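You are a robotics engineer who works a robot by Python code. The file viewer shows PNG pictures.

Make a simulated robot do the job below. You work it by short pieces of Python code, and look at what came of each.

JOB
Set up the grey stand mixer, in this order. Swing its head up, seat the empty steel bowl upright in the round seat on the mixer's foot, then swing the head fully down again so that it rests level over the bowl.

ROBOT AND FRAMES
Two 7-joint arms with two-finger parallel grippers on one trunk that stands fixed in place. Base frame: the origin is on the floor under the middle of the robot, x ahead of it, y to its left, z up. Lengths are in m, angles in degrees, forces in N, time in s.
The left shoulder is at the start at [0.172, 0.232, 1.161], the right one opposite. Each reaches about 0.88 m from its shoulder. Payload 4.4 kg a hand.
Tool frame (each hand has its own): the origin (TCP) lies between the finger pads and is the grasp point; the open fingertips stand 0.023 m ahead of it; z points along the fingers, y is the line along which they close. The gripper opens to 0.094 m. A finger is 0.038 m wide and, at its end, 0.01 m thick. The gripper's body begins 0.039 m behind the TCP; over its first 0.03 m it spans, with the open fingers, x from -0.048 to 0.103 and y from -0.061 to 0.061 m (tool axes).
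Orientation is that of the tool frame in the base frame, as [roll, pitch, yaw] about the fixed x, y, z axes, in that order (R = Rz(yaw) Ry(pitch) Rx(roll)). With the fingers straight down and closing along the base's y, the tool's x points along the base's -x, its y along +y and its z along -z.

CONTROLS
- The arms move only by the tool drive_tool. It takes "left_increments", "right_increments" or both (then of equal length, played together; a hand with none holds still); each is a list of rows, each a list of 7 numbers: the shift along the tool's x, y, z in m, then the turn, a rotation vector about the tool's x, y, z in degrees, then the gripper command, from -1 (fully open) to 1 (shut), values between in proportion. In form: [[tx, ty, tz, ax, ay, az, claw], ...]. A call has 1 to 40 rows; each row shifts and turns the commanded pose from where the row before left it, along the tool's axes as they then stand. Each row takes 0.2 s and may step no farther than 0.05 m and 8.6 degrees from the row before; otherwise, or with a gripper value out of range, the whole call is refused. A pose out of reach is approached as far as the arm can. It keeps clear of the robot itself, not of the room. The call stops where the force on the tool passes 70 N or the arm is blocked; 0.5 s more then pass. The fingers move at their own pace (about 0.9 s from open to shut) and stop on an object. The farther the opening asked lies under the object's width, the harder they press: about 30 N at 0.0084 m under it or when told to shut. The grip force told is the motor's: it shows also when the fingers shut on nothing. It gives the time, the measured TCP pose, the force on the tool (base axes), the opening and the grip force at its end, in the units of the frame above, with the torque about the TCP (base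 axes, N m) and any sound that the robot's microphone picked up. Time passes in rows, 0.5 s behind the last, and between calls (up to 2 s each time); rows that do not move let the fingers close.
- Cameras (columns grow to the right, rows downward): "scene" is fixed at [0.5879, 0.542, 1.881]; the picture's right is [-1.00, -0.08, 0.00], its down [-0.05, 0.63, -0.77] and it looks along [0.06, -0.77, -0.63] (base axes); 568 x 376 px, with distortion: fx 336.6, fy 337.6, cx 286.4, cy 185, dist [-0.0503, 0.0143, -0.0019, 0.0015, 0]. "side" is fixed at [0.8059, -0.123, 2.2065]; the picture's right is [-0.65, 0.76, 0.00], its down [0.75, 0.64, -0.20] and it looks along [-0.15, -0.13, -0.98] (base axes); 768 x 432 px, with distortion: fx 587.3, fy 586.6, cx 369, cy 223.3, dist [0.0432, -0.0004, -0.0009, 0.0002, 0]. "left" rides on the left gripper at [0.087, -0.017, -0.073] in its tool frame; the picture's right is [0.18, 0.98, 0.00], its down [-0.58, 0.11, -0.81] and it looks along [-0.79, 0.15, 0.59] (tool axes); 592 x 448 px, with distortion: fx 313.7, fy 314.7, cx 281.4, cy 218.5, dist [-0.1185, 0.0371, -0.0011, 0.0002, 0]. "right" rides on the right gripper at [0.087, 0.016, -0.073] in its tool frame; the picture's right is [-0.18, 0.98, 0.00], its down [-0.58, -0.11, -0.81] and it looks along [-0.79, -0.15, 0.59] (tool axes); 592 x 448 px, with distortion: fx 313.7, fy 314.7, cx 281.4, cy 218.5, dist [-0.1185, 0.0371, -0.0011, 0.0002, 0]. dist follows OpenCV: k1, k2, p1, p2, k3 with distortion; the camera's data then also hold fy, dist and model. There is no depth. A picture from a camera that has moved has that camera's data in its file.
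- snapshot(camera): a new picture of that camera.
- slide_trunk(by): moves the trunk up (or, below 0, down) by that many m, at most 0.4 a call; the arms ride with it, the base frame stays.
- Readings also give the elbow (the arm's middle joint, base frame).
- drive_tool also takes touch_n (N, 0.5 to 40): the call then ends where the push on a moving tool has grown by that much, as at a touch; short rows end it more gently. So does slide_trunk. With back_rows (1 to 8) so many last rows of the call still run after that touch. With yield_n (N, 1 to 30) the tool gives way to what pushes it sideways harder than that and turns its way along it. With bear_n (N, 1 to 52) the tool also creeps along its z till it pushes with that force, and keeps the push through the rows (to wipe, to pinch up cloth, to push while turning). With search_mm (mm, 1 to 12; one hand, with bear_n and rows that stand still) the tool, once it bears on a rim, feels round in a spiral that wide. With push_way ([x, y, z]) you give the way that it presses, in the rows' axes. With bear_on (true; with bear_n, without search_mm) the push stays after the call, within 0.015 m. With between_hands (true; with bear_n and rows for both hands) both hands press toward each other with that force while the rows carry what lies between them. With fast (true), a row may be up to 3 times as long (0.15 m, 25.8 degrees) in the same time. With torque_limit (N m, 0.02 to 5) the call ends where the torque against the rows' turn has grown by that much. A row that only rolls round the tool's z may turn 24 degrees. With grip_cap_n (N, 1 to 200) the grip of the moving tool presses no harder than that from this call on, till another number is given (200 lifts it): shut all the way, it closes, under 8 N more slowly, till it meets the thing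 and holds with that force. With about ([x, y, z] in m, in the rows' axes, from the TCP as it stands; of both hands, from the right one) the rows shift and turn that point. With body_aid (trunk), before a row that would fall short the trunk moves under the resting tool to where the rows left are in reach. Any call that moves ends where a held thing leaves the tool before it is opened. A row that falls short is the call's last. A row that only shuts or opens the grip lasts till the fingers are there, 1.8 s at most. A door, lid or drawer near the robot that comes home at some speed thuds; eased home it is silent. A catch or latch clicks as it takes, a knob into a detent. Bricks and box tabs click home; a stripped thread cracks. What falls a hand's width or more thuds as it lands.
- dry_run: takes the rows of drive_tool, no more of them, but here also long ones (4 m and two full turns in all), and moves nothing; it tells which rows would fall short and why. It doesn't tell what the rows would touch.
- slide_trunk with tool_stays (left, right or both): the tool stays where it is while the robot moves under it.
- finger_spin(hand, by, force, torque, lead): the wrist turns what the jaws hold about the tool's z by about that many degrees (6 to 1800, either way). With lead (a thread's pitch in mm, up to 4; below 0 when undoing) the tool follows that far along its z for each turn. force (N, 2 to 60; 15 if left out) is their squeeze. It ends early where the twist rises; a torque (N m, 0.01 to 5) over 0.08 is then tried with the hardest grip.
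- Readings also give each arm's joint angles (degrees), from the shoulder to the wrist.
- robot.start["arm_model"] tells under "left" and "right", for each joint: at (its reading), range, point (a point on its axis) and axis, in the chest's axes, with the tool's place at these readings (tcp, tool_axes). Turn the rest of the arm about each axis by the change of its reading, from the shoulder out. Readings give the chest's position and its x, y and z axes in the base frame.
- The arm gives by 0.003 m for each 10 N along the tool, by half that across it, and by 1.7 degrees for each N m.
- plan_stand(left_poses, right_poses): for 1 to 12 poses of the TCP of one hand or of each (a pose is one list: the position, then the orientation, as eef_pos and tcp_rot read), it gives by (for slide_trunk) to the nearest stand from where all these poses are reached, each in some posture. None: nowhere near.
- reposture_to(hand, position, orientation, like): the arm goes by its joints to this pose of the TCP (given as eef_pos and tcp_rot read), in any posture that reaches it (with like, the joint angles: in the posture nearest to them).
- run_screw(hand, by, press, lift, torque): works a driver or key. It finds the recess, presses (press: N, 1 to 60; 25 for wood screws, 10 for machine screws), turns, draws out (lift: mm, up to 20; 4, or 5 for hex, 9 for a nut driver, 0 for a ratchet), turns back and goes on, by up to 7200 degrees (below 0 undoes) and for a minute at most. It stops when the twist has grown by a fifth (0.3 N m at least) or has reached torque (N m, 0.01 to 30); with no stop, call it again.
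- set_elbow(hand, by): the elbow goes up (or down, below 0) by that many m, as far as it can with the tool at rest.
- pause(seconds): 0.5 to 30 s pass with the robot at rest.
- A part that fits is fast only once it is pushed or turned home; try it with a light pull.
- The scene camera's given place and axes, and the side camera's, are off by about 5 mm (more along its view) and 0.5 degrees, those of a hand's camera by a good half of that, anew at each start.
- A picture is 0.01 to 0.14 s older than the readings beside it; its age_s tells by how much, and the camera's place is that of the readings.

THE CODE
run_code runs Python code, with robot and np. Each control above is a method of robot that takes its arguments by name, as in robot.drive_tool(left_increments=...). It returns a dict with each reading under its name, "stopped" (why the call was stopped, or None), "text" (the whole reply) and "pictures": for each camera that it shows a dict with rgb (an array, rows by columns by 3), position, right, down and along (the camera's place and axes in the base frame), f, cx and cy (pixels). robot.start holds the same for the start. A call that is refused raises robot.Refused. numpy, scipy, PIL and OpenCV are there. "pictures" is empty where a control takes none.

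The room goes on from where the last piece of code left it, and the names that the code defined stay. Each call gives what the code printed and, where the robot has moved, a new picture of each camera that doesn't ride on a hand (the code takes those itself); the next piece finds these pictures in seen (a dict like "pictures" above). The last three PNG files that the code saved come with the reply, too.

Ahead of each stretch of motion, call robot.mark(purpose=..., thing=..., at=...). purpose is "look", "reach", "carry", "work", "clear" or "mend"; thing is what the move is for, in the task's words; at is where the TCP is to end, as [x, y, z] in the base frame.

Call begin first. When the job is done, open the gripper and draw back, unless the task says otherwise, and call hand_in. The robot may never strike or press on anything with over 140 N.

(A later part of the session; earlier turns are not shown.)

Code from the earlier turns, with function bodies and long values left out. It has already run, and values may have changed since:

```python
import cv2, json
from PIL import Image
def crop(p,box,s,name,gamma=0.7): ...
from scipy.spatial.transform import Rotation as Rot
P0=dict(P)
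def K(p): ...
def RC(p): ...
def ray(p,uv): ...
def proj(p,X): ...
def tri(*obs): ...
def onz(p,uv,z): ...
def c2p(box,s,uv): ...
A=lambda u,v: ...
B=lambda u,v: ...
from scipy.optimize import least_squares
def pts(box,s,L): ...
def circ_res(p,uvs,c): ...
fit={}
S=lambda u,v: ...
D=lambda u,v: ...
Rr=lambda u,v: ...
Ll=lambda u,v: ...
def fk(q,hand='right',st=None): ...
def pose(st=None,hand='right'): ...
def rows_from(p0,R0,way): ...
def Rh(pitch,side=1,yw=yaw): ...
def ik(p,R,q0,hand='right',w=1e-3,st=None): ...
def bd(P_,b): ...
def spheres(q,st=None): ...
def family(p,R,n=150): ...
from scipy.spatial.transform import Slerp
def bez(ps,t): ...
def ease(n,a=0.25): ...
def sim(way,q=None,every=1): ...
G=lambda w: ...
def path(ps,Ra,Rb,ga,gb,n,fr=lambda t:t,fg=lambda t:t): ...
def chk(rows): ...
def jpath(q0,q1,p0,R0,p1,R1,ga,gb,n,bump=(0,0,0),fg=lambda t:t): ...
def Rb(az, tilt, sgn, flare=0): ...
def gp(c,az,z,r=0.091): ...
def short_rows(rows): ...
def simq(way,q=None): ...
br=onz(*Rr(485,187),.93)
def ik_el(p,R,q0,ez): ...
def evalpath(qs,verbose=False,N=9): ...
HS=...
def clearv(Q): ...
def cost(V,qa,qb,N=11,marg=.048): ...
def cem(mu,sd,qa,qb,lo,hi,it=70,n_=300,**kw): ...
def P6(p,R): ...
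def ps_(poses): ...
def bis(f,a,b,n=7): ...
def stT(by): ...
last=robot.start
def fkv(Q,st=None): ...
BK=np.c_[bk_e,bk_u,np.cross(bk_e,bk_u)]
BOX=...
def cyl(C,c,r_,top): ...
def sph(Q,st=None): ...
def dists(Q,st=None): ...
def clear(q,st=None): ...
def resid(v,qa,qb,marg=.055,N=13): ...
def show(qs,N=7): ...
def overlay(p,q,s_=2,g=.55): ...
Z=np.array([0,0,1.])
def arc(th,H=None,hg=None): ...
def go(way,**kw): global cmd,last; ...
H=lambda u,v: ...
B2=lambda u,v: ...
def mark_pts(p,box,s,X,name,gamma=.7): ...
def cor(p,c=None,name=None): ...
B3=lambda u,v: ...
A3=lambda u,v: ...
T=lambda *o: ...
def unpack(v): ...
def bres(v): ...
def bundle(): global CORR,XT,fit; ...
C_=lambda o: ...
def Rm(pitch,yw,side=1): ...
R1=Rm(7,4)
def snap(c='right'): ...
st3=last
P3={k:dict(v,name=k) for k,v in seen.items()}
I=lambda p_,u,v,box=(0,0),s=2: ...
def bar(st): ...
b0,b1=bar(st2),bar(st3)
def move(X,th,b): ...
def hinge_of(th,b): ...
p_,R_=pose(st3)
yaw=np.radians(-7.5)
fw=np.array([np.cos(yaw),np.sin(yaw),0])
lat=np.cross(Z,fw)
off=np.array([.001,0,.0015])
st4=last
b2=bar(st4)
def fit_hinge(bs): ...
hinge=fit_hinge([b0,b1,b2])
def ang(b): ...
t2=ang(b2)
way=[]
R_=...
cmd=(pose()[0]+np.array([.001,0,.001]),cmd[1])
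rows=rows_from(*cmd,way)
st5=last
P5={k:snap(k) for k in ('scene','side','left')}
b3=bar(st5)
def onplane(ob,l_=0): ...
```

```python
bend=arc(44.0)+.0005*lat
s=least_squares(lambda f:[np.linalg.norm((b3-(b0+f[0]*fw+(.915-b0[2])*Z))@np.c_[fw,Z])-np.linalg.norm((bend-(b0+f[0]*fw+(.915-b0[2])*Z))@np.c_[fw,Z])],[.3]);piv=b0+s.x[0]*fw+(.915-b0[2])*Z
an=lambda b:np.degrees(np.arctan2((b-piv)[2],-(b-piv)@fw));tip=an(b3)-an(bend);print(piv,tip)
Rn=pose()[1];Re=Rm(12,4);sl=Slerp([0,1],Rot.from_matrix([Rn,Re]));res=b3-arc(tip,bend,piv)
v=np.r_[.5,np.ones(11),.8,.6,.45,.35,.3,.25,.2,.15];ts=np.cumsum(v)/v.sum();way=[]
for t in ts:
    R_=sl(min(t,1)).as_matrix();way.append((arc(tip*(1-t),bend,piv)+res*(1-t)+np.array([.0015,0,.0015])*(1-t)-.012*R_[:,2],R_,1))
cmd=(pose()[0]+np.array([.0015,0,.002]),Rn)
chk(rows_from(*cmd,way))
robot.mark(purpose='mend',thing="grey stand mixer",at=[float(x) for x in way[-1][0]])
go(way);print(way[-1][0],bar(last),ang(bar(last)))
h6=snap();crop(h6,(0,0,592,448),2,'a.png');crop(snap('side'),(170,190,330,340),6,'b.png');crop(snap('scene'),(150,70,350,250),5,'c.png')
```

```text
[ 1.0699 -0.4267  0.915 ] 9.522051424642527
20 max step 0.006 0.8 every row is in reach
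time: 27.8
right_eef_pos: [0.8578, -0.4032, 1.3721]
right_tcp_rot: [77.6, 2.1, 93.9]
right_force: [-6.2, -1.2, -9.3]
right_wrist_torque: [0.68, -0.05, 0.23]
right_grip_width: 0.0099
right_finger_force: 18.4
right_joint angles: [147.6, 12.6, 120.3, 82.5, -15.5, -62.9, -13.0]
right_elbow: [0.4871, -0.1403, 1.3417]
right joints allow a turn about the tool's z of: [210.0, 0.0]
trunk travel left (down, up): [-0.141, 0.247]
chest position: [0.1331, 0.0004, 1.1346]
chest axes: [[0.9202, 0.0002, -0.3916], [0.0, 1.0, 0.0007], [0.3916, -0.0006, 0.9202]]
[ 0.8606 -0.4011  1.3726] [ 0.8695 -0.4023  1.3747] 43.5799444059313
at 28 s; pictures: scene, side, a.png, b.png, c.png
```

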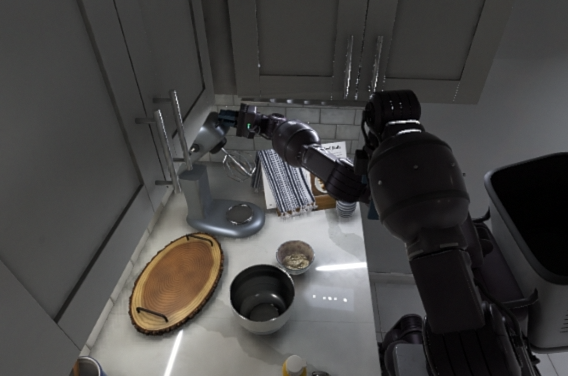

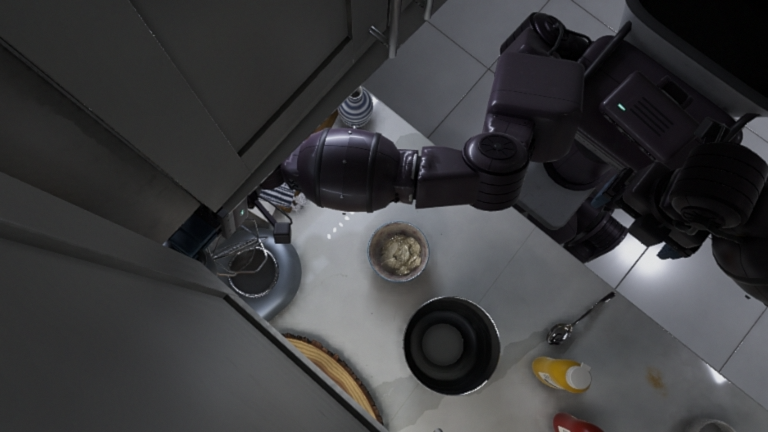

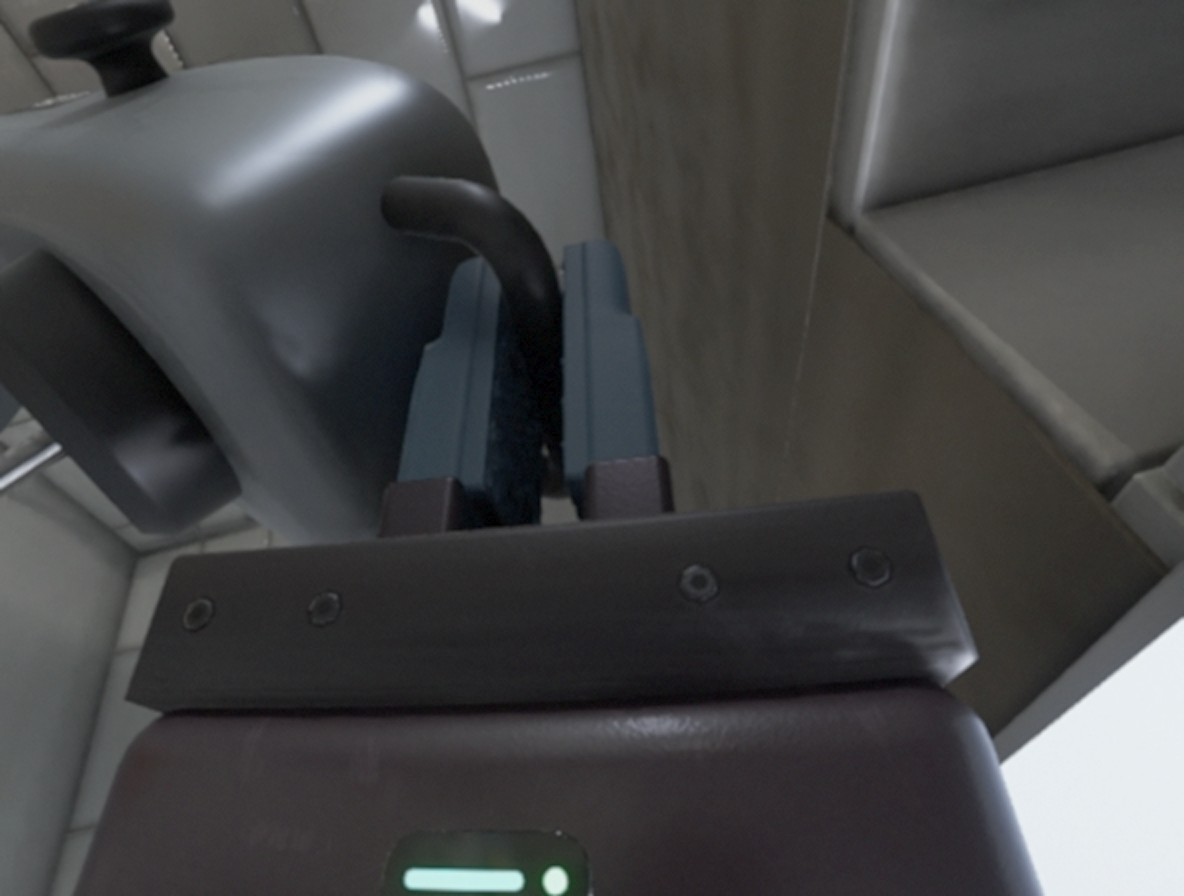

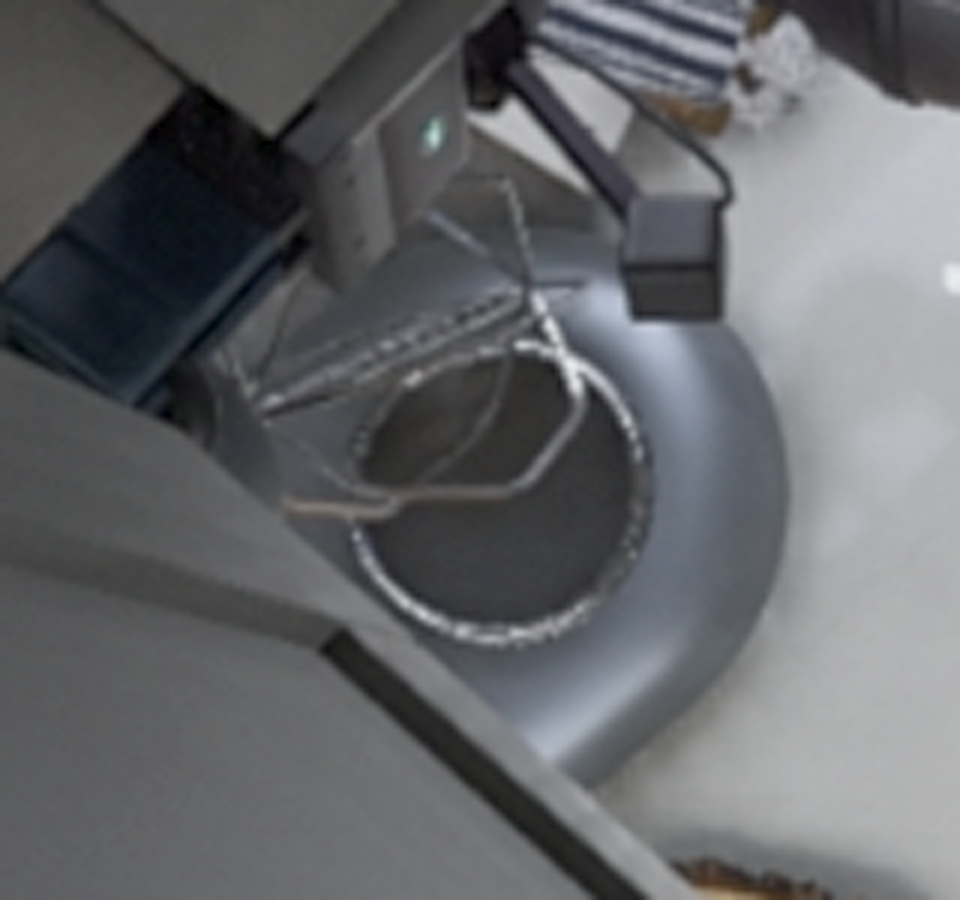

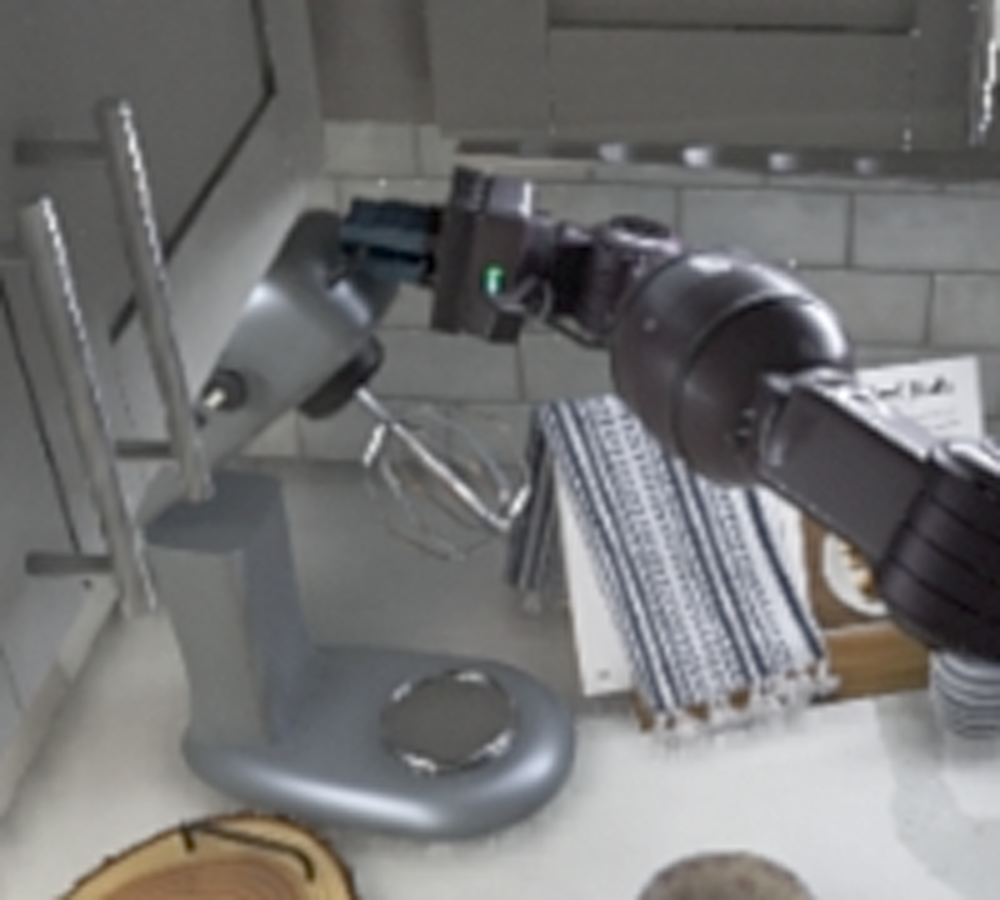

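```python
st6=last;pc,Rc=cmd
robot.mark(purpose='clear',thing="mixer's head",at=[float(x) for x in pc-.07*Rc[:,2]])
way=[(pc-.003*Rc[:,2],Rc,G(.017))]+[(pc-.004*Rc[:,2],Rc,G(.017))]*4
go(way);h7=snap();crop(h7,(0,0,592,448),2,'a.png');crop(snap('scene'),(150,70,350,250),5,'c.png')
```

```text
time: 29.6
right_eef_pos: [0.8558, -0.4006, 1.3734]
right_tcp_rot: [77.8, 3.5, 93.7]
right_force: [0.5, 0.1, -0.2]
right_mean force: [-0.08, 0.3, 0.16]
right_wrist_torque: [0.02, 0.0, 0.0]
right_grip_width: 0.0169
right_finger_force: 0.8
right_joint angles: [148.2, 12.4, 120.4, 83.2, -16.2, -63.1, -14.3]
right_elbow: [0.4871, -0.1385, 1.3442]
right joints allow a turn about the tool's z of: [210.0, 0.0]
trunk travel left (down, up): [-0.141, 0.247]
chest position: [0.1331, -0.0008, 1.1329]
chest axes: [[0.9197, 0.0, -0.3926], [0.0, 1.0, 0.0], [0.3926, 0.0, 0.9197]]
at 30 s; pictures: scene, side, a.png, c.png
```

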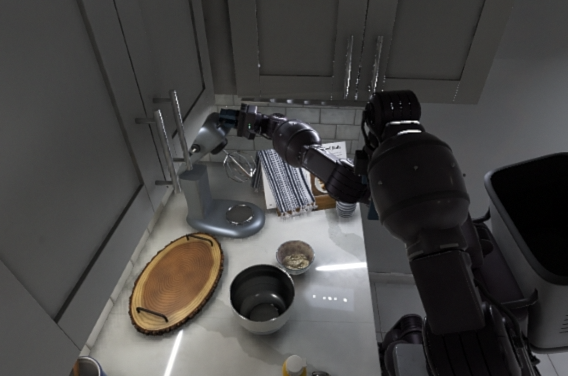

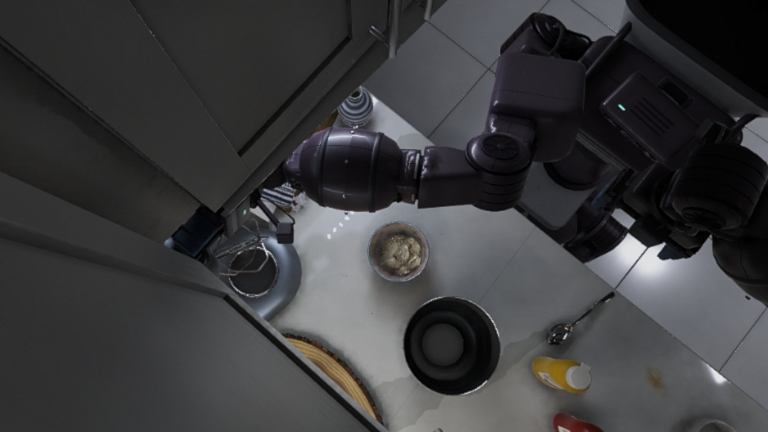

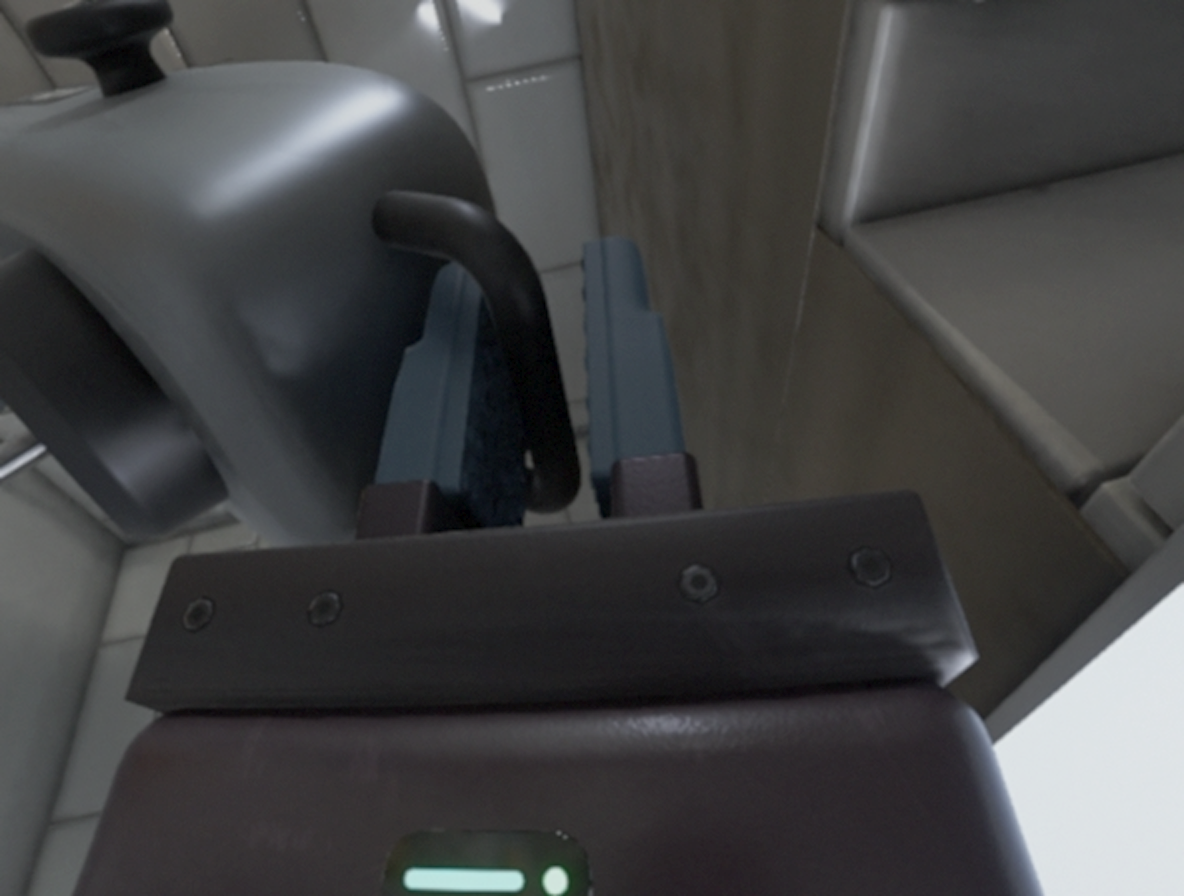

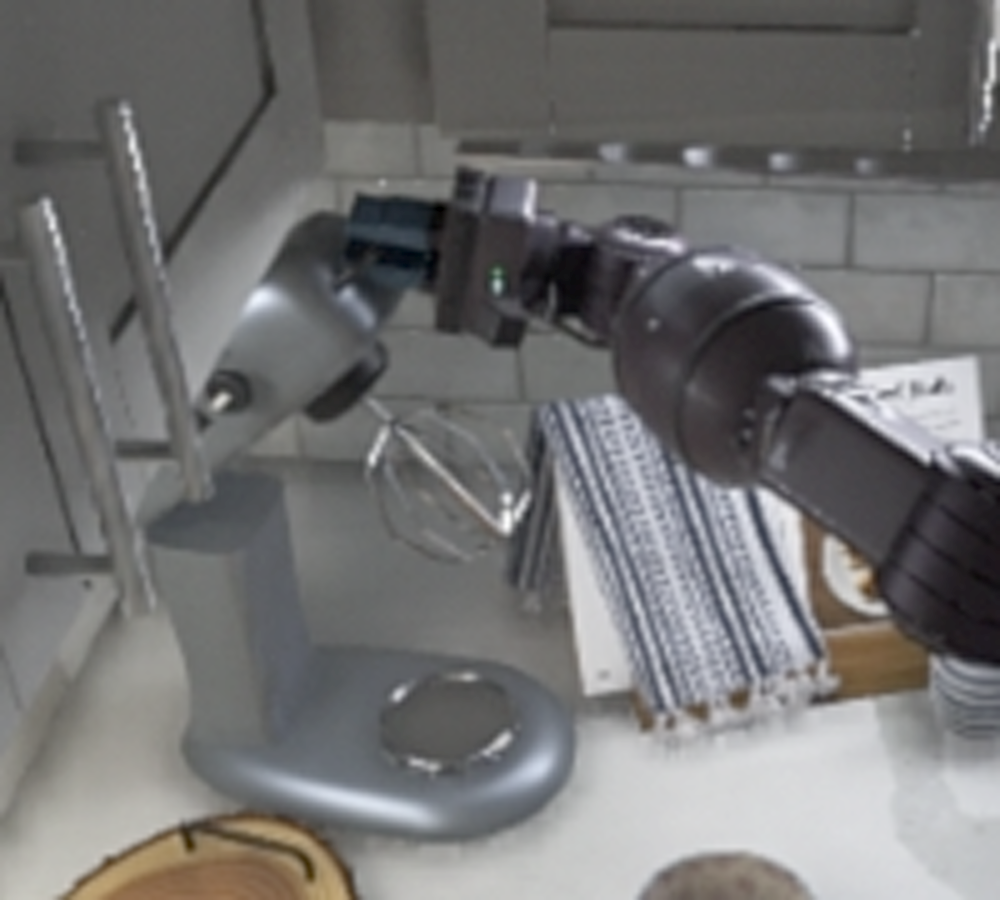

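```python
st7=last;P7={k:snap(k) for k in ('scene','side','left')}
print('mustard',tri(C_(S(738,905)),C_(D(1160,755)),(cor(P0['left']),(372,88))))
TH=43.0
def hd(f,l_,z,th=None): return arc(TH if th is None else th,b0+f*fw+l_*lat+(z-b0[2])*Z)
def sph(Q,st=None):
    x,R,ps,ax=fkv(Q,st);C=[];r_=[]
    ua=-ax[:,2];fa=ax[:,4];ou=np.cross(ua,ax[:,3]);ou*=-np.sign((ou*fa).sum(1))[:,None];of=np.cross(fa,ax[:,3]);of*=np.sign((of*ua).sum(1))[:,None]
    for d,o,rr in [(0,0,.06),(.1,.022,.075),(.15,.022,.075),(.2,.022,.075),(.27,0,.055),(.32,0,.05)]: C.append(ps[:,1]+d*ua+o*ou);r_.append(rr)
    for d,o,rr in [(.04,0,.045),(.09,0,.063),(.14,0,.063),(.2,0,.045),(.25,.005,.048),(.3,.005,.048)]: C.append(ps[:,5]-d*fa+o*of);r_.append(rr)
    for k in (-1,1): C+=[ps[:,3]+k*.03*ax[:,3],ps[:,5]+k*.015*ax[:,5]];r_+=[.053,.04]
    for o,rr in HS: C.append(x+R@np.array(o));r_.append(rr)
    return np.stack(C,1),np.array(r_),x,R
HS=[((0,0,-.11),.04),((-.005,.022,-.06),.045),((-.005,-.022,-.06),.045),((.092,.016,-.078),.022),((0,0,-.01),.03),((0,.018,0.008),.022),((0,-.018,0.008),.022)]
def overlay(p,st,s_=2,g=.55):
    p=cor(p);im=cv2.resize((255*(p['rgb']/255.)**g).astype(np.uint8),None,fx=s_,fy=s_);C,r_,_,_=sph(np.array([st['right_joint angles']],float),st)
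    for c,rr in zip(C[0],r_):
        uv=(proj(p,c)[0]+.5)*s_;cv2.circle(im,tuple(int(a) for a in uv),int(rr*p['f']/((c-p['position'])@p['along'])*s_),(0,255,0),1)
    return im
Image.fromarray(np.vstack([overlay(P3['side'],st3)[:500,300:1300],overlay(P7['scene'],st7,4)[350:850,700:1700]])).save('a.png')
crop(P7['left'],(0,0,310,300),3.5,'b.png');crop(P0['left'],(170,25,300,155),8,'c.png',.8)
```

```text
mustard (array([0.6008, 0.2162, 1.0984]), [array([-0.5,  0. ]), array([ 0.7, -0.3]), array([-0.5, -0.2])])
at 30 s; pictures: a.png, b.png, c.png
```

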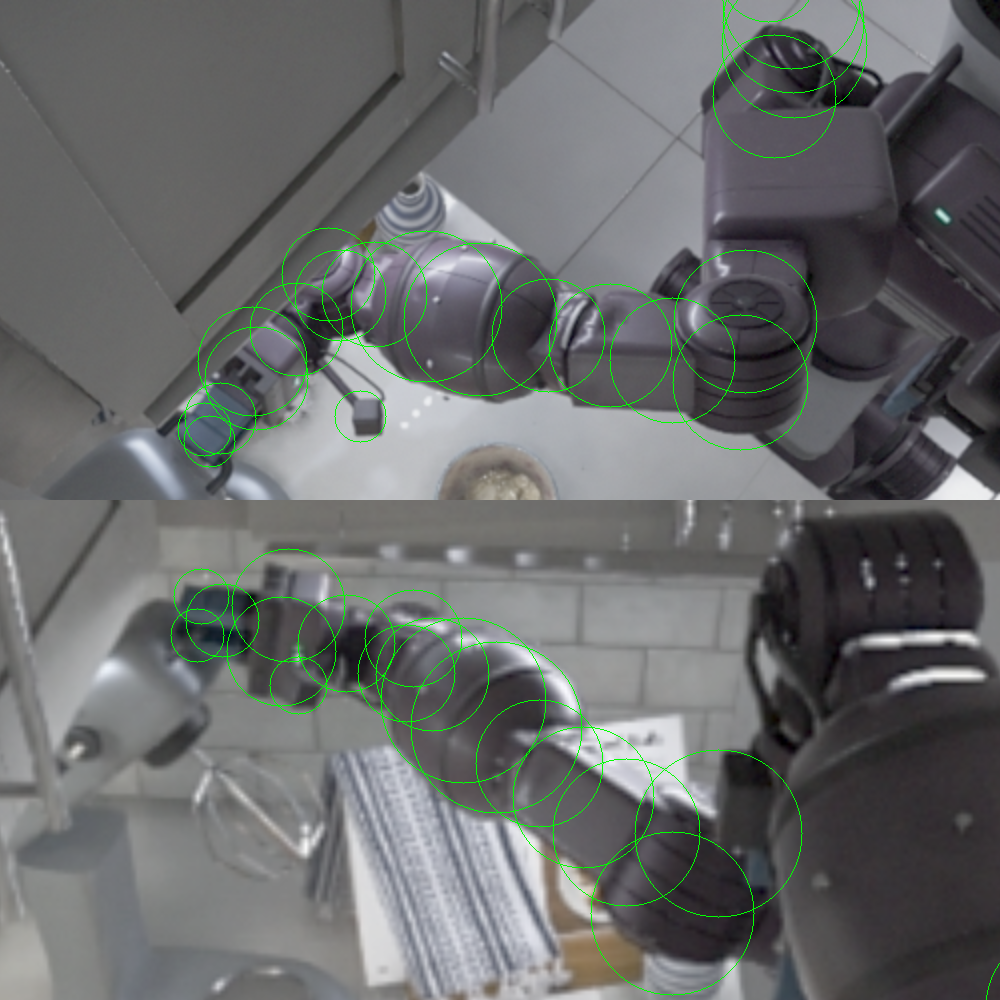

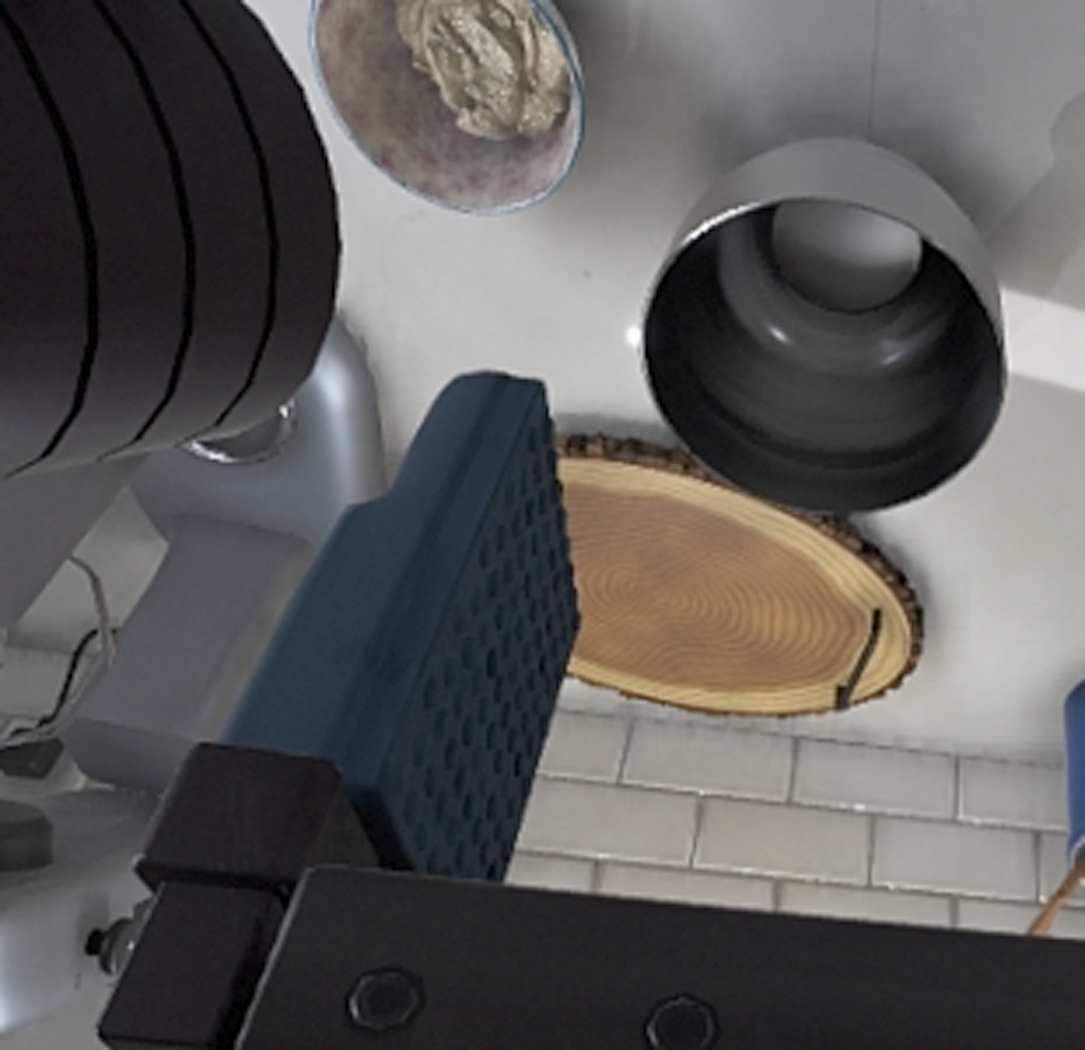

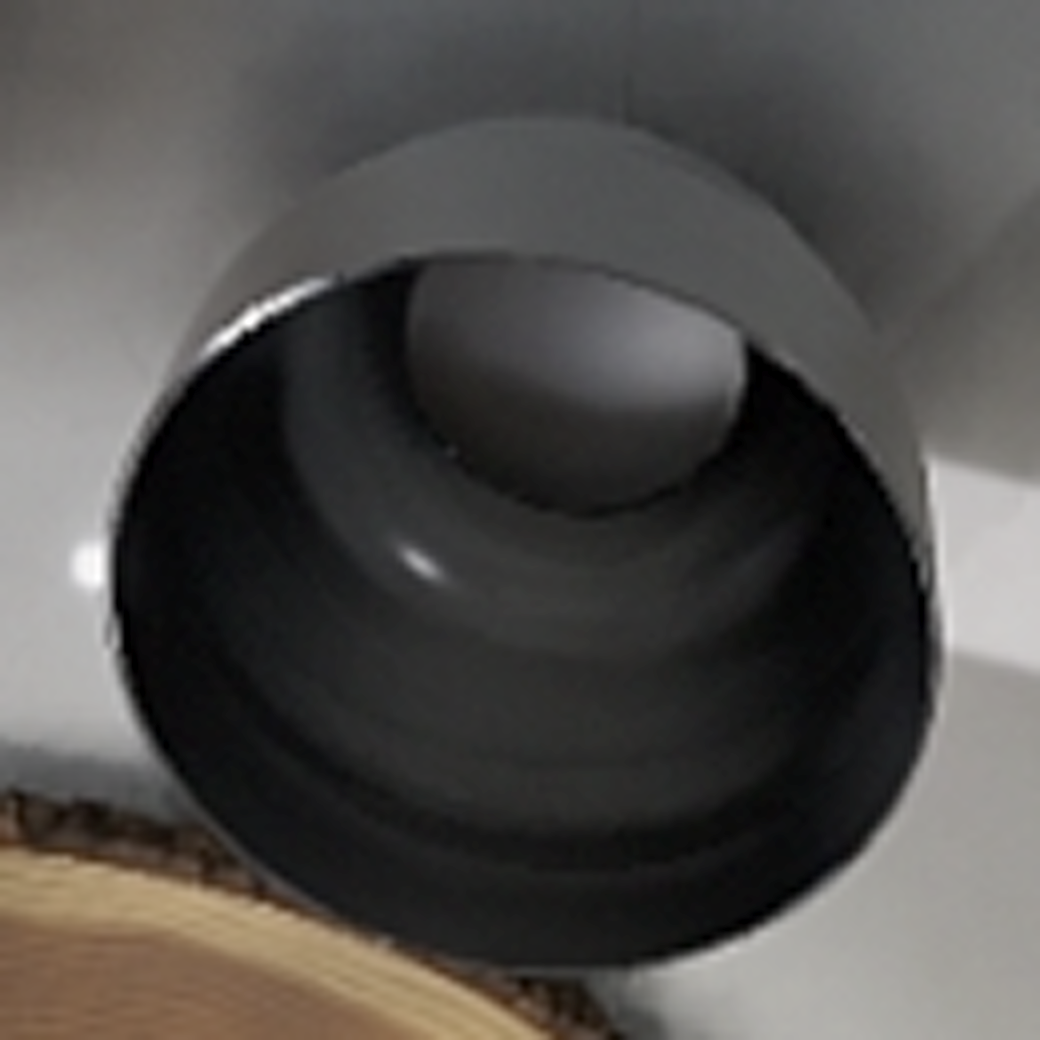

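```python
def sph(Q,st=None):
    x,R,ps,ax=fkv(Q,st);C=[];r_=[]
    ua=ax[:,2];fa=ax[:,4];ou=np.cross(ua,ax[:,3]);ou*=-np.sign((ou*fa).sum(1))[:,None];of=np.cross(fa,ax[:,3]);of*=np.sign((of*ua).sum(1))[:,None]
    for d,o,rr in [(0,0,.06),(.1,.022,.075),(.15,.022,.075),(.2,.022,.078),(.27,0,.055),(.32,0,.05)]: C.append(ps[:,1]+d*ua+o*ou);r_.append(rr)
    for d,o,rr in [(.04,0,.045),(.09,0,.063),(.14,0,.063),(.2,0,.045),(.25,.005,.048),(.3,.005,.048)]: C.append(ps[:,5]-d*fa+o*of);r_.append(rr)
    for k in (-1,1): C+=[ps[:,3]+k*.02*ax[:,3],ps[:,5]+k*.015*ax[:,5]];r_+=[.053,.04]
    for o,rr in HS: C.append(x+R@np.array(o));r_.append(rr)
    return np.stack(C,1),np.array(r_),x,R
Image.fromarray(np.vstack([overlay(P3['side'],st3)[:500,300:1300],overlay(P0['side'],robot.start)[:500,300:1300]])).save('a.png')
sil=[I(P0['left'],*uv,(170,25),8) for uv in [(170,370),(205,305),(250,245),(310,190),(400,140),(520,115),(640,130),(740,195),(810,265),(870,345),(910,420),(930,500),(938,580)]]+\
    [I(P0['scene'],*uv,(210,225),8) for uv in [(185,690),(215,755),(270,825),(340,868),(430,882),(520,855),(590,790),(635,720),(662,650)]]
zs=np.arange(.915,1.06,.01);c=fit['rim']
Rm_=np.array([[np.linalg.norm(onz(*o,z)[:2]-c[:2]) for z in zs] for o in sil])
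print(np.c_[zs,Rm_[:5].min(0),Rm_[6:13].min(0),Rm_[13:17].min(0),Rm_[18:].min(0)])
for uvs in ([(302,700),(470,527),(633,700),(470,876)],[(706,690),(690,600),(620,520),(680,810)]):
    print([[round(np.linalg.norm(onz(*I(P0['side'],*uv,(350,205),5),z)[:2]-c[:2]),4) for uv in uvs] for z in (.94,.98,1.02)])
```

```text
[[0.915  0.0668 0.0589 0.0638 0.06  ]
 [0.925  0.0693 0.0625 0.0676 0.0645]
 [0.935  0.0721 0.0662 0.0716 0.069 ]
 [0.945  0.075  0.0701 0.0758 0.0722]
 [0.955  0.0782 0.074  0.08   0.0754]
 [0.965  0.0815 0.0774 0.0834 0.0788]
 [0.975  0.0849 0.0806 0.0859 0.082 ]
 [0.985  0.0878 0.084  0.0874 0.0841]
 [0.995  0.0898 0.0872 0.0892 0.0865]
 [1.005  0.0911 0.0899 0.0899 0.0885]
 [1.015  0.0918 0.0915 0.0906 0.0898]
 [1.025  0.0923 0.0922 0.0918 0.0914]
 [1.035  0.0931 0.0923 0.0934 0.0934]
 [1.045  0.0943 0.0927 0.0953 0.0957]
 [1.055  0.0959 0.0936 0.0975 0.0983]]
[[np.float64(0.0712), np.float64(0.0711), np.float64(0.0677), np.float64(0.0723)], [np.float64(0.0742), np.float64(0.0693), np.float64(0.0604), np.float64(0.0701)], [np.float64(0.0771), np.float64(0.0679), np.float64(0.0531), np.float64(0.0682)]]
[[np.float64(0.0985), np.float64(0.1018), np.float64(0.0986), np.float64(0.0969)], [np.float64(0.0903), np.float64(0.094), np.float64(0.0924), np.float64(0.0891)], [np.float64(0.082), np.float64(0.0863), np.float64(0.0864), np.float64(0.0814)]]
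at 30 s; pictures: a.png
```

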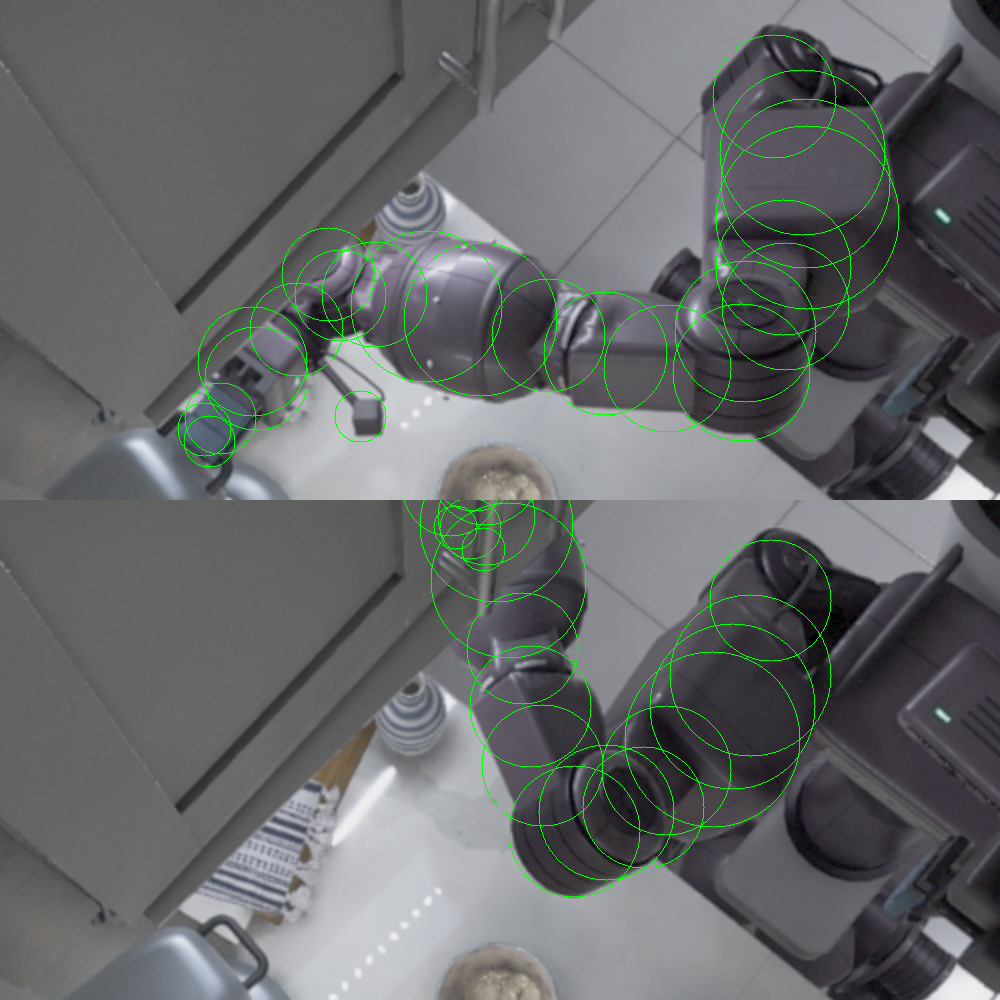

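```python
BOX.pop('mixer',None);BOX.pop('mustard',None)
BOX['light']=([0.1,-0.42,1.444],[.8,-0.365,1.46]);BOX['rcab']=([0.1,-0.8,1.452],[1.2,-0.378,2.4]);BOX['bcab']=([0.872,-0.8,1.45],[1.2,1,2.4]);BOX['rh']=([0.41,-0.39,1.465],[0.505,-0.33,1.7]);BOX['bh']=([0.825,-0.02,1.46],[.88,0.12,1.7])
BOX['counter']=([0.365,-0.8,0],[1.2,1,0.915])
def head_d(C,th=None):
    th=TH if th is None else th
    L=(hinge+(C-hinge)@Rot.from_rotvec(np.radians(th)*lat).as_matrix()-b0)@np.c_[fw,lat,Z]
    head=bd(L,([.023+.015,-.06+.015,-.048+.015],[.32,.06-.015,.05-.015]))-.015
    hnd=bd(L,([-.005,-.037,-.005],[.03,.037,.005]));knob=bd(L,([.11,.05,-.02],[.14,.08,.01]))
    rr=np.hypot(L[...,0]-.101,L[...,1]);zz=L[...,2]+b0[2]
    hub=np.hypot(np.maximum(0,rr-.03),np.maximum(0,np.abs(zz-1.125)-.015))
    wh=np.hypot(rr,np.maximum(0,np.abs(zz-1.017)-.018))-.047
    return np.minimum.reduce([head,hnd,knob,hub]),wh
BOWL=True
def dists(Q,st=None):
    C,r_,x,R=sph(Q,st)
    d={k:(bd(C,b)-r_).min(1) for k,b in BOX.items()}
    d['book']=(bd((C-br-[0,.008,0])@BK,([0,0,-.015],[.35,.24,.015]))-r_).min(1)
    d['small']=(cyl(C,(.6227,-.189),.066,.978)-r_).min(1)
    d['mustard']=(cyl(C,(.60,.216),.035,1.1)-r_).min(1)
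    d['vase']=(np.minimum(cyl(C,(.432,-.474),.02,1.043),cyl(C,(.432,-.474),.042,1.0))-r_).min(1)
    a,b=head_d(C);d['head']=(a-r_).min(1);d['whisk']=(b-r_).min(1)
    if BOWL:d['bowl']=(cyl(C,(.705,.01),.093,1.054)-r_).min(1)+.03
    return d,x,R
g=np.array([(x,y,z) for x in np.linspace(-.048,.033,9) for y in (-.047,0,.047) for z in (-.039,-.05,-.06)]+[(x,y,z) for x in np.linspace(-.027,.027,5) for y in (-.045,.045) for z in (-.07,-.08,-.092)]+[(.035*np.cos(a),.035*np.sin(a),-.11) for a in np.arange(12)*np.pi/6])
FL=5;RG=.0895;DEP=.012;ZS=1.082
for az in (60,70,80,90,100):
  for tilt in (0,-15,-22):
    p_=gp(fit['seat'],az,ZS-DEP,RG);R_=Rb(az,tilt,1,FL);X=p_+g@R_.T
    q=ik_el(p_,R_,[120,65,-90,50,100,-80,30],1.24)
    print(az,tilt,R_[:,2],[round(head_d(X+dz*Z)[1].min(),3) for dz in (0,.02,.04)],'rim',round(X[:,2].min()-ZS,3),np.round(q),{k:round(v[0],3) for k,v in dists(q[None])[0].items() if v[0]<.06})
```

```text
60 0 [-0.0436 -0.0755 -0.9962] [np.float64(0.02), np.float64(0.013), np.float64(0.011)] rim 0.023 [118.  36. -97.  10. 108. -96.  29.] {'head': np.float64(0.014), 'whisk': np.float64(-0.009)}
60 -15 [ 0.1821 -0.2023 -0.9623] [np.float64(0.02), np.float64(0.013), np.float64(0.011)] rim 0.013 [ 124.   48. -111.   40.  109.  -77.   45.] {'head': np.float64(0.037), 'whisk': np.float64(0.001)}
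60 -22 [ 0.284  -0.2573 -0.9237] [np.float64(0.019), np.float64(0.013), np.float64(0.011)] rim 0.008 [ 123.   52. -104.   50.   96.  -74.   52.] {'head': np.float64(0.054), 'whisk': np.float64(0.004)}
70 0 [-0.0298 -0.0819 -0.9962] [np.float64(0.015), np.float64(0.011), np.float64(0.009)] rim 0.023 [ 127.   33. -167.   21.  175.  -87.   15.] {'head': np.float64(0.019), 'whisk': np.float64(0.008)}
70 -15 [ 0.2144 -0.1676 -0.9623] [np.float64(0.016), np.float64(0.011), np.float64(0.009)] rim 0.013 [ 123.   54. -102.   51.  101.  -77.   41.] {'head': np.float64(0.047), 'whisk': np.float64(0.002)}
70 -22 [ 0.3244 -0.2041 -0.9237] [np.float64(0.016), np.float64(0.011), np.float64(0.009)] rim 0.008 [122.  57. -99.  58.  93. -73.  47.] {'whisk': np.float64(0.002)}
80 0 [-0.0151 -0.0858 -0.9962] [np.float64(0.01), np.float64(0.007), np.float64(0.004)] rim 0.023 [ 124.   47. -112.   38.  120.  -87.   22.] {'head': np.float64(0.029), 'whisk': np.float64(-0.002)}
80 -15 [ 0.2403 -0.1279 -0.9623] [np.float64(0.01), np.float64(0.008), np.float64(0.004)] rim 0.013 [121.  58. -98.  58.  99. -76.  35.] {'head': np.float64(0.055), 'whisk': np.float64(-0.002)}
80 -22 [ 0.3549 -0.1446 -0.9237] [np.float64(0.01), np.float64(0.008), np.float64(0.004)] rim 0.008 [121.  61. -96.  66.  92. -71.  41.] {'whisk': np.float64(-0.003)}
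90 0 [-0.     -0.0872 -0.9962] [np.float64(0.004), np.float64(0.001), np.float64(-0.002)] rim 0.023 [ 123.   53. -102.   48.  111.  -88.   18.] {'head': np.float64(0.038), 'whisk': np.float64(-0.002)}
90 -15 [ 0.2588 -0.0842 -0.9623] [np.float64(0.003), np.float64(0.001), np.float64(-0.003)] rim 0.013 [120.  62. -95.  65.  98. -75.  28.] {'whisk': np.float64(-0.007)}
90 -22 [ 0.3746 -0.0808 -0.9237] [np.float64(0.004), np.float64(0.001), np.float64(-0.003)] rim 0.008 [120.  65. -94.  71.  92. -69.  33.] {'whisk': np.float64(-0.009)}
100 0 [ 0.0151 -0.0858 -0.9962] [np.float64(-0.003), np.float64(-0.005), np.float64(-0.009)] rim 0.023 [121.  57. -98.  56. 107. -88.  12.] {'head': np.float64(0.045), 'whisk': np.float64(-0.007)}
100 -15 [ 0.2695 -0.038  -0.9623] [np.float64(-0.003), np.float64(-0.005), np.float64(-0.009)] rim 0.013 [120.  65. -93.  70.  98. -74.  20.] {'whisk': np.float64(-0.013)}
100 -22 [ 0.3829 -0.0145 -0.9237] [np.float64(-0.003), np.float64(-0.005), np.float64(-0.009)] rim 0.008 [119.  68. -93.  76.  94. -67.  23.] {'whisk': np.float64(-0.014)}
at 30 s; pictures: none, as the robot has not moved
```

```python
AZP=120;TILT=-15
Rp=Rb(AZP,TILT,1,FL);pp=gp(fit['rim'],AZP,fit['rim'][2]-DEP,RG);ppre=pp-.075*Rp[:,2]
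qb=ik_el(ppre,Rp,[120,35,-80,80,100,-80,30],1.22);print(ppre,qb,clear(qb))
pc,Rc=cmd;Rr1=Rm(12,8);pr=pc-.06*Rc[:,2]+np.array([0,-.006,-.006])
wr=path([pc,pc-.04*Rc[:,2],pr],Rc,Rr1,G(.017),G(.04),7,fr=lambda t:t*t,fg=lambda t:(t-.35)/.65)
qa=sim(wr);chk(rows_from(*cmd,wr))
def resid(v,qa,qb,marg=.05,N=13):
    W=np.vstack([qa,v.reshape(-1,7),qb]);ts=np.linspace(0,1,N)
    Q=W[:-1,None]+(W[1:]-W[:-1])[:,None]*ts[:,None];sh_=Q.shape[:2]
    d,x,R=dists(Q.reshape(-1,7));x=x.reshape(*sh_,3);R=R.reshape(*sh_,9)
    dev=np.linalg.norm(x-(x[:,:1]+(x[:,-1:]-x[:,:1])*ts[:,None]),axis=2)
    sink=np.minimum(x[:,:1,2],x[:,-1:,2])-x[...,2]
    return np.r_[np.diff(x,axis=1).ravel(),.07*np.diff(R,axis=1).ravel(),3*np.maximum(0,marg-np.array(list(d.values()))).ravel(),3*np.maximum(0,dev-.13).ravel(),3*np.maximum(0,sink-.02).ravel(),1.5e-4*np.diff(W,axis=0).ravel()]
lo=np.array([50,12,-120,40,-150,-100,-160]);hi=np.array([150,105,120,136,150,95,160])
sols=[]
for v in ([98,15,35,75,40,-70,30],[105,13,65,85,10,-70,30,100,15,0,75,60,-80,30]):
    k=len(v)//7;s=least_squares(resid,np.array(v,float),args=(qa,qb),bounds=(np.tile(lo,k),np.tile(hi,k)),x_scale=20,max_nfev=100);sols.append(s.x.reshape(-1,7));print('cost',s.cost);show([qa,*sols[-1],qb])
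print('direct');show([qa,qb],11)
```

```text
[0.6405 0.0829 1.1134] [120.2035  35.7978 -68.4963  95.0838  86.1374 -92.8683  54.9657] ('bowl', 0.061)
0 [ 0.851  -0.4018  1.3706] [149.  12. 121.  85. -17. -64. -14.] 0.0 [ 0.4852 -0.1358  1.3479] ('head', -0.011)
1 [ 0.8388 -0.4031  1.3677] [150.  12. 121.  87. -17. -66. -14.] 0.0 [ 0.4819 -0.1315  1.3507] ('head', -0.001)
2 [ 0.8277 -0.4046  1.3647] [150.  11. 121.  90. -17. -68. -14.] 0.0 [ 0.4795 -0.1288  1.3531] ('head', 0.006)
3 [ 0.8177 -0.4063  1.3616] [150.  11. 120.  92. -17. -71. -15.] 0.0 [ 0.4777 -0.1277  1.3552] ('head', 0.012)
4 [ 0.8089 -0.4083  1.3584] [151.  11. 120.  94. -18. -73. -15.] 0.0 [ 0.4767 -0.1282  1.357 ] ('head', 0.019)
5 [ 0.8011 -0.4106  1.355 ] [151.  12. 120.  95. -18. -76. -16.] 0.0 [ 0.4764 -0.1302  1.3584] ('head', 0.024)
6 [ 0.7981 -0.4117  1.3535] [151.  12. 120.  95. -19. -77. -16.] 0.0 [ 0.4765 -0.1315  1.3589] ('head', 0.027)
7 max step 0.013 1.1 every row is in reach
cost 0.09681965828508213
-- 0.159
[151.  12. 120.  95. -19. -77. -16.] [ 0.8  -0.41  1.35] [ 0.48 -0.13  1.36] [ 0.64 -0.43  1.32] ('head', 0.027)
[139.  15. 108.  94.  -3. -81. -22.] [ 0.77 -0.49  1.36] [ 0.52 -0.17  1.3 ] [ 0.62 -0.5   1.31] ('rcab', 0.042)
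[128.  18.  95.  93.  12. -84. -29.] [ 0.75 -0.53  1.38] [ 0.54 -0.2   1.24] [ 0.6  -0.54  1.31] ('rcab', 0.032)
[117.  21.  83.  92.  27. -88. -36.] [ 0.73 -0.53  1.39] [ 0.56 -0.24  1.18] [ 0.59 -0.56  1.31] ('rcab', 0.025)
[105.  24.  70.  91.  42. -92. -43.] [ 0.73 -0.49  1.39] [ 0.55 -0.28  1.12] [ 0.6  -0.56  1.32] ('rcab', 0.039)
[ 94.  27.  58.  89.  58. -96. -50.] [ 0.74 -0.44  1.35] [ 0.54 -0.31  1.05] [ 0.62 -0.54  1.3 ] ('small', 0.057)
[  82.   30.   45.   88.   73. -100.  -56.] [ 0.74 -0.38  1.27] [ 0.51 -0.35  1.  ] [ 0.65 -0.51  1.27] ('counter', 0.021)
-- 0.178
[  82.   30.   45.   88.   73. -100.  -56.] [ 0.74 -0.38  1.27] [ 0.51 -0.35  1.  ] [ 0.65 -0.51  1.27] ('counter', 0.021)
[ 88.  31.  26.  89.  75. -99. -38.] [ 0.74 -0.25  1.32] [ 0.53 -0.33  1.04] [ 0.67 -0.39  1.35] ('light', 0.05)
[ 95.  32.   7.  90.  77. -98. -19.] [ 0.72 -0.12  1.33] [ 0.54 -0.31  1.08] [ 0.67 -0.26  1.4 ] ('small', 0.062)
[101.  33. -12.  92.  80. -96.  -1.] [ 0.69 -0.02  1.31] [ 0.55 -0.3   1.12] [ 0.65 -0.14  1.41] ('small', 0.085)
[108.  34. -31.  93.  82. -95.  18.] [0.66 0.05 1.26] [ 0.55 -0.28  1.15] [ 0.62 -0.04  1.39] ('lefthand', 0.065)
[114.  35. -50.  94.  84. -94.  36.] [0.64 0.09 1.19] [ 0.55 -0.27  1.19] [0.6  0.04 1.34] ('lefthand', 0.088)
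[120.  36. -68.  95.  86. -93.  55.] [0.64 0.08 1.11] [ 0.55 -0.27  1.22] [0.6  0.07 1.27] ('bowl', 0.061)
L 0.9843230921709325
cost 0.023165783193902344
-- 0.072
[151.  12. 120.  95. -19. -77. -16.] [ 0.8  -0.41  1.35] [ 0.48 -0.13  1.36] [ 0.64 -0.43  1.32] ('head', 0.027)
[143.  12. 112.  96. -11. -81. -18.] [ 0.79 -0.45  1.35] [ 0.5  -0.14  1.32] [ 0.63 -0.47  1.31] ('head', 0.034)
[136.  12. 103.  96.  -3. -84. -21.] [ 0.77 -0.47  1.35] [ 0.52 -0.15  1.28] [ 0.62 -0.49  1.31] ('rcab', 0.049)
[128.  12.  95.  96.   5. -88. -23.] [ 0.76 -0.47  1.36] [ 0.54 -0.16  1.23] [ 0.61 -0.5   1.31] ('rcab', 0.049)
[120.  12.  86.  97.  12. -92. -26.] [ 0.76 -0.46  1.36] [ 0.55 -0.18  1.19] [ 0.61 -0.5   1.31] ('rcab', 0.051)
[113.  12.  77.  97.  20. -96. -28.] [ 0.76 -0.43  1.35] [ 0.55 -0.19  1.14] [ 0.61 -0.49  1.31] ('light', 0.055)
[ 105.   12.   69.   97.   28. -100.  -31.] [ 0.76 -0.4   1.33] [ 0.55 -0.2   1.09] [ 0.62 -0.47  1.3 ] ('small', 0.047)
-- 0.062
[ 105.   12.   69.   97.   28. -100.  -31.] [ 0.76 -0.4   1.33] [ 0.55 -0.2   1.09] [ 0.62 -0.47  1.3 ] ('small', 0.047)
[ 104.   13.   61.   91.   37. -100.  -29.] [ 0.78 -0.34  1.35] [ 0.55 -0.21  1.09] [ 0.66 -0.44  1.33] ('light', 0.048)
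[ 103.   14.   53.   84.   46. -100.  -27.] [ 0.79 -0.28  1.36] [ 0.55 -0.21  1.09] [ 0.7  -0.4   1.34] ('small', 0.049)
[ 102.   15.   45.   78.   55. -100.  -25.] [ 0.8  -0.22  1.35] [ 0.55 -0.22  1.09] [ 0.73 -0.36  1.35] ('light', 0.046)
[ 101.   16.   37.   71.   64. -100.  -23.] [ 0.81 -0.16  1.33] [ 0.55 -0.22  1.09] [ 0.76 -0.32  1.34] ('small', 0.05)
[ 100.   18.   28.   65.   73. -100.  -21.] [ 0.81 -0.12  1.31] [ 0.55 -0.23  1.08] [ 0.79 -0.28  1.32] ('head', 0.05)
[  99.   19.   20.   58.   83. -100.  -19.] [ 0.82 -0.08  1.27] [ 0.55 -0.23  1.08] [ 0.82 -0.24  1.29] ('small', 0.048)
-- 0.118
[  99.   19.   20.   58.   83. -100.  -19.] [ 0.82 -0.08  1.27] [ 0.55 -0.23  1.08] [ 0.82 -0.24  1.29] ('small', 0.048)
[102.  22.   6.  64.  83. -99.  -7.] [ 0.78 -0.03  1.3 ] [ 0.56 -0.23  1.11] [ 0.78 -0.18  1.36] ('small', 0.071)
[106.  24.  -9.  70.  84. -98.   6.] [0.74 0.02 1.31] [ 0.56 -0.24  1.13] [ 0.74 -0.11  1.4 ] ('small', 0.093)
[110.  27. -24.  77.  84. -96.  18.] [0.7  0.07 1.28] [ 0.56 -0.24  1.16] [ 0.69 -0.04  1.4 ] ('bh', 0.097)
[113.  30. -39.  83.  85. -95.  30.] [0.68 0.1  1.24] [ 0.56 -0.25  1.18] [0.65 0.02 1.38] ('lefthand', 0.09)
[117.  33. -54.  89.  86. -94.  43.] [0.65 0.1  1.18] [ 0.55 -0.26  1.2 ] [0.62 0.06 1.33] ('mustard', 0.081)
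[120.  36. -68.  95.  86. -93.  55.] [0.64 0.08 1.11] [ 0.55 -0.27  1.22] [0.6  0.07 1.27] ('bowl', 0.061)
L 0.9016412567568093
direct
-- 0.548
[151.  12. 120.  95. -19. -77. -16.] [ 0.8  -0.41  1.35] [ 0.48 -0.13  1.36] [ 0.64 -0.43  1.32] ('head', 0.027)
[148.  14. 101.  95.  -8. -78.  -9.] [ 0.73 -0.48  1.47] [ 0.49 -0.15  1.35] [ 0.58 -0.48  1.4 ] ('rcab', -0.045)
[145.  17.  83.  95.   2. -80.  -2.] [ 0.64 -0.49  1.58] [ 0.49 -0.17  1.35] [ 0.51 -0.49  1.48] ('rcab', -0.063)
[142.  19.  64.  95.  13. -82.   6.] [ 0.56 -0.43  1.67] [ 0.5  -0.18  1.34] [ 0.45 -0.45  1.55] ('rcab', -0.063)
[139.  21.  45.  95.  23. -83.  13.] [ 0.51 -0.33  1.72] [ 0.51 -0.2   1.33] [ 0.41 -0.38  1.61] ('rh', -0.063)
[136.  24.  26.  95.  34. -85.  20.] [ 0.49 -0.19  1.73] [ 0.51 -0.2   1.32] [ 0.39 -0.29  1.64] ('rh', -0.008)
[132.  26.   7.  95.  44. -86.  27.] [ 0.5  -0.06  1.68] [ 0.52 -0.21  1.31] [ 0.4  -0.18  1.63] ('lefthand', 0.002)
[129.  29. -12.  95.  55. -88.  34.] [0.54 0.05 1.58] [ 0.53 -0.22  1.29] [ 0.43 -0.08  1.59] ('lefthand', -0.045)
[126.  31. -31.  95.  65. -90.  41.] [0.58 0.11 1.44] [ 0.54 -0.23  1.27] [0.49 0.01 1.51] ('lefthand', -0.045)
[123.  33. -50.  95.  76. -91.  48.] [0.62 0.12 1.28] [ 0.54 -0.25  1.25] [0.54 0.06 1.4 ] ('lefthand', 0.006)
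[120.  36. -68.  95.  86. -93.  55.] [0.64 0.08 1.11] [ 0.55 -0.27  1.22] [0.6  0.07 1.27] ('bowl', 0.061)
L 1.4837199599088733
at 30 s; pictures: scene, side
```

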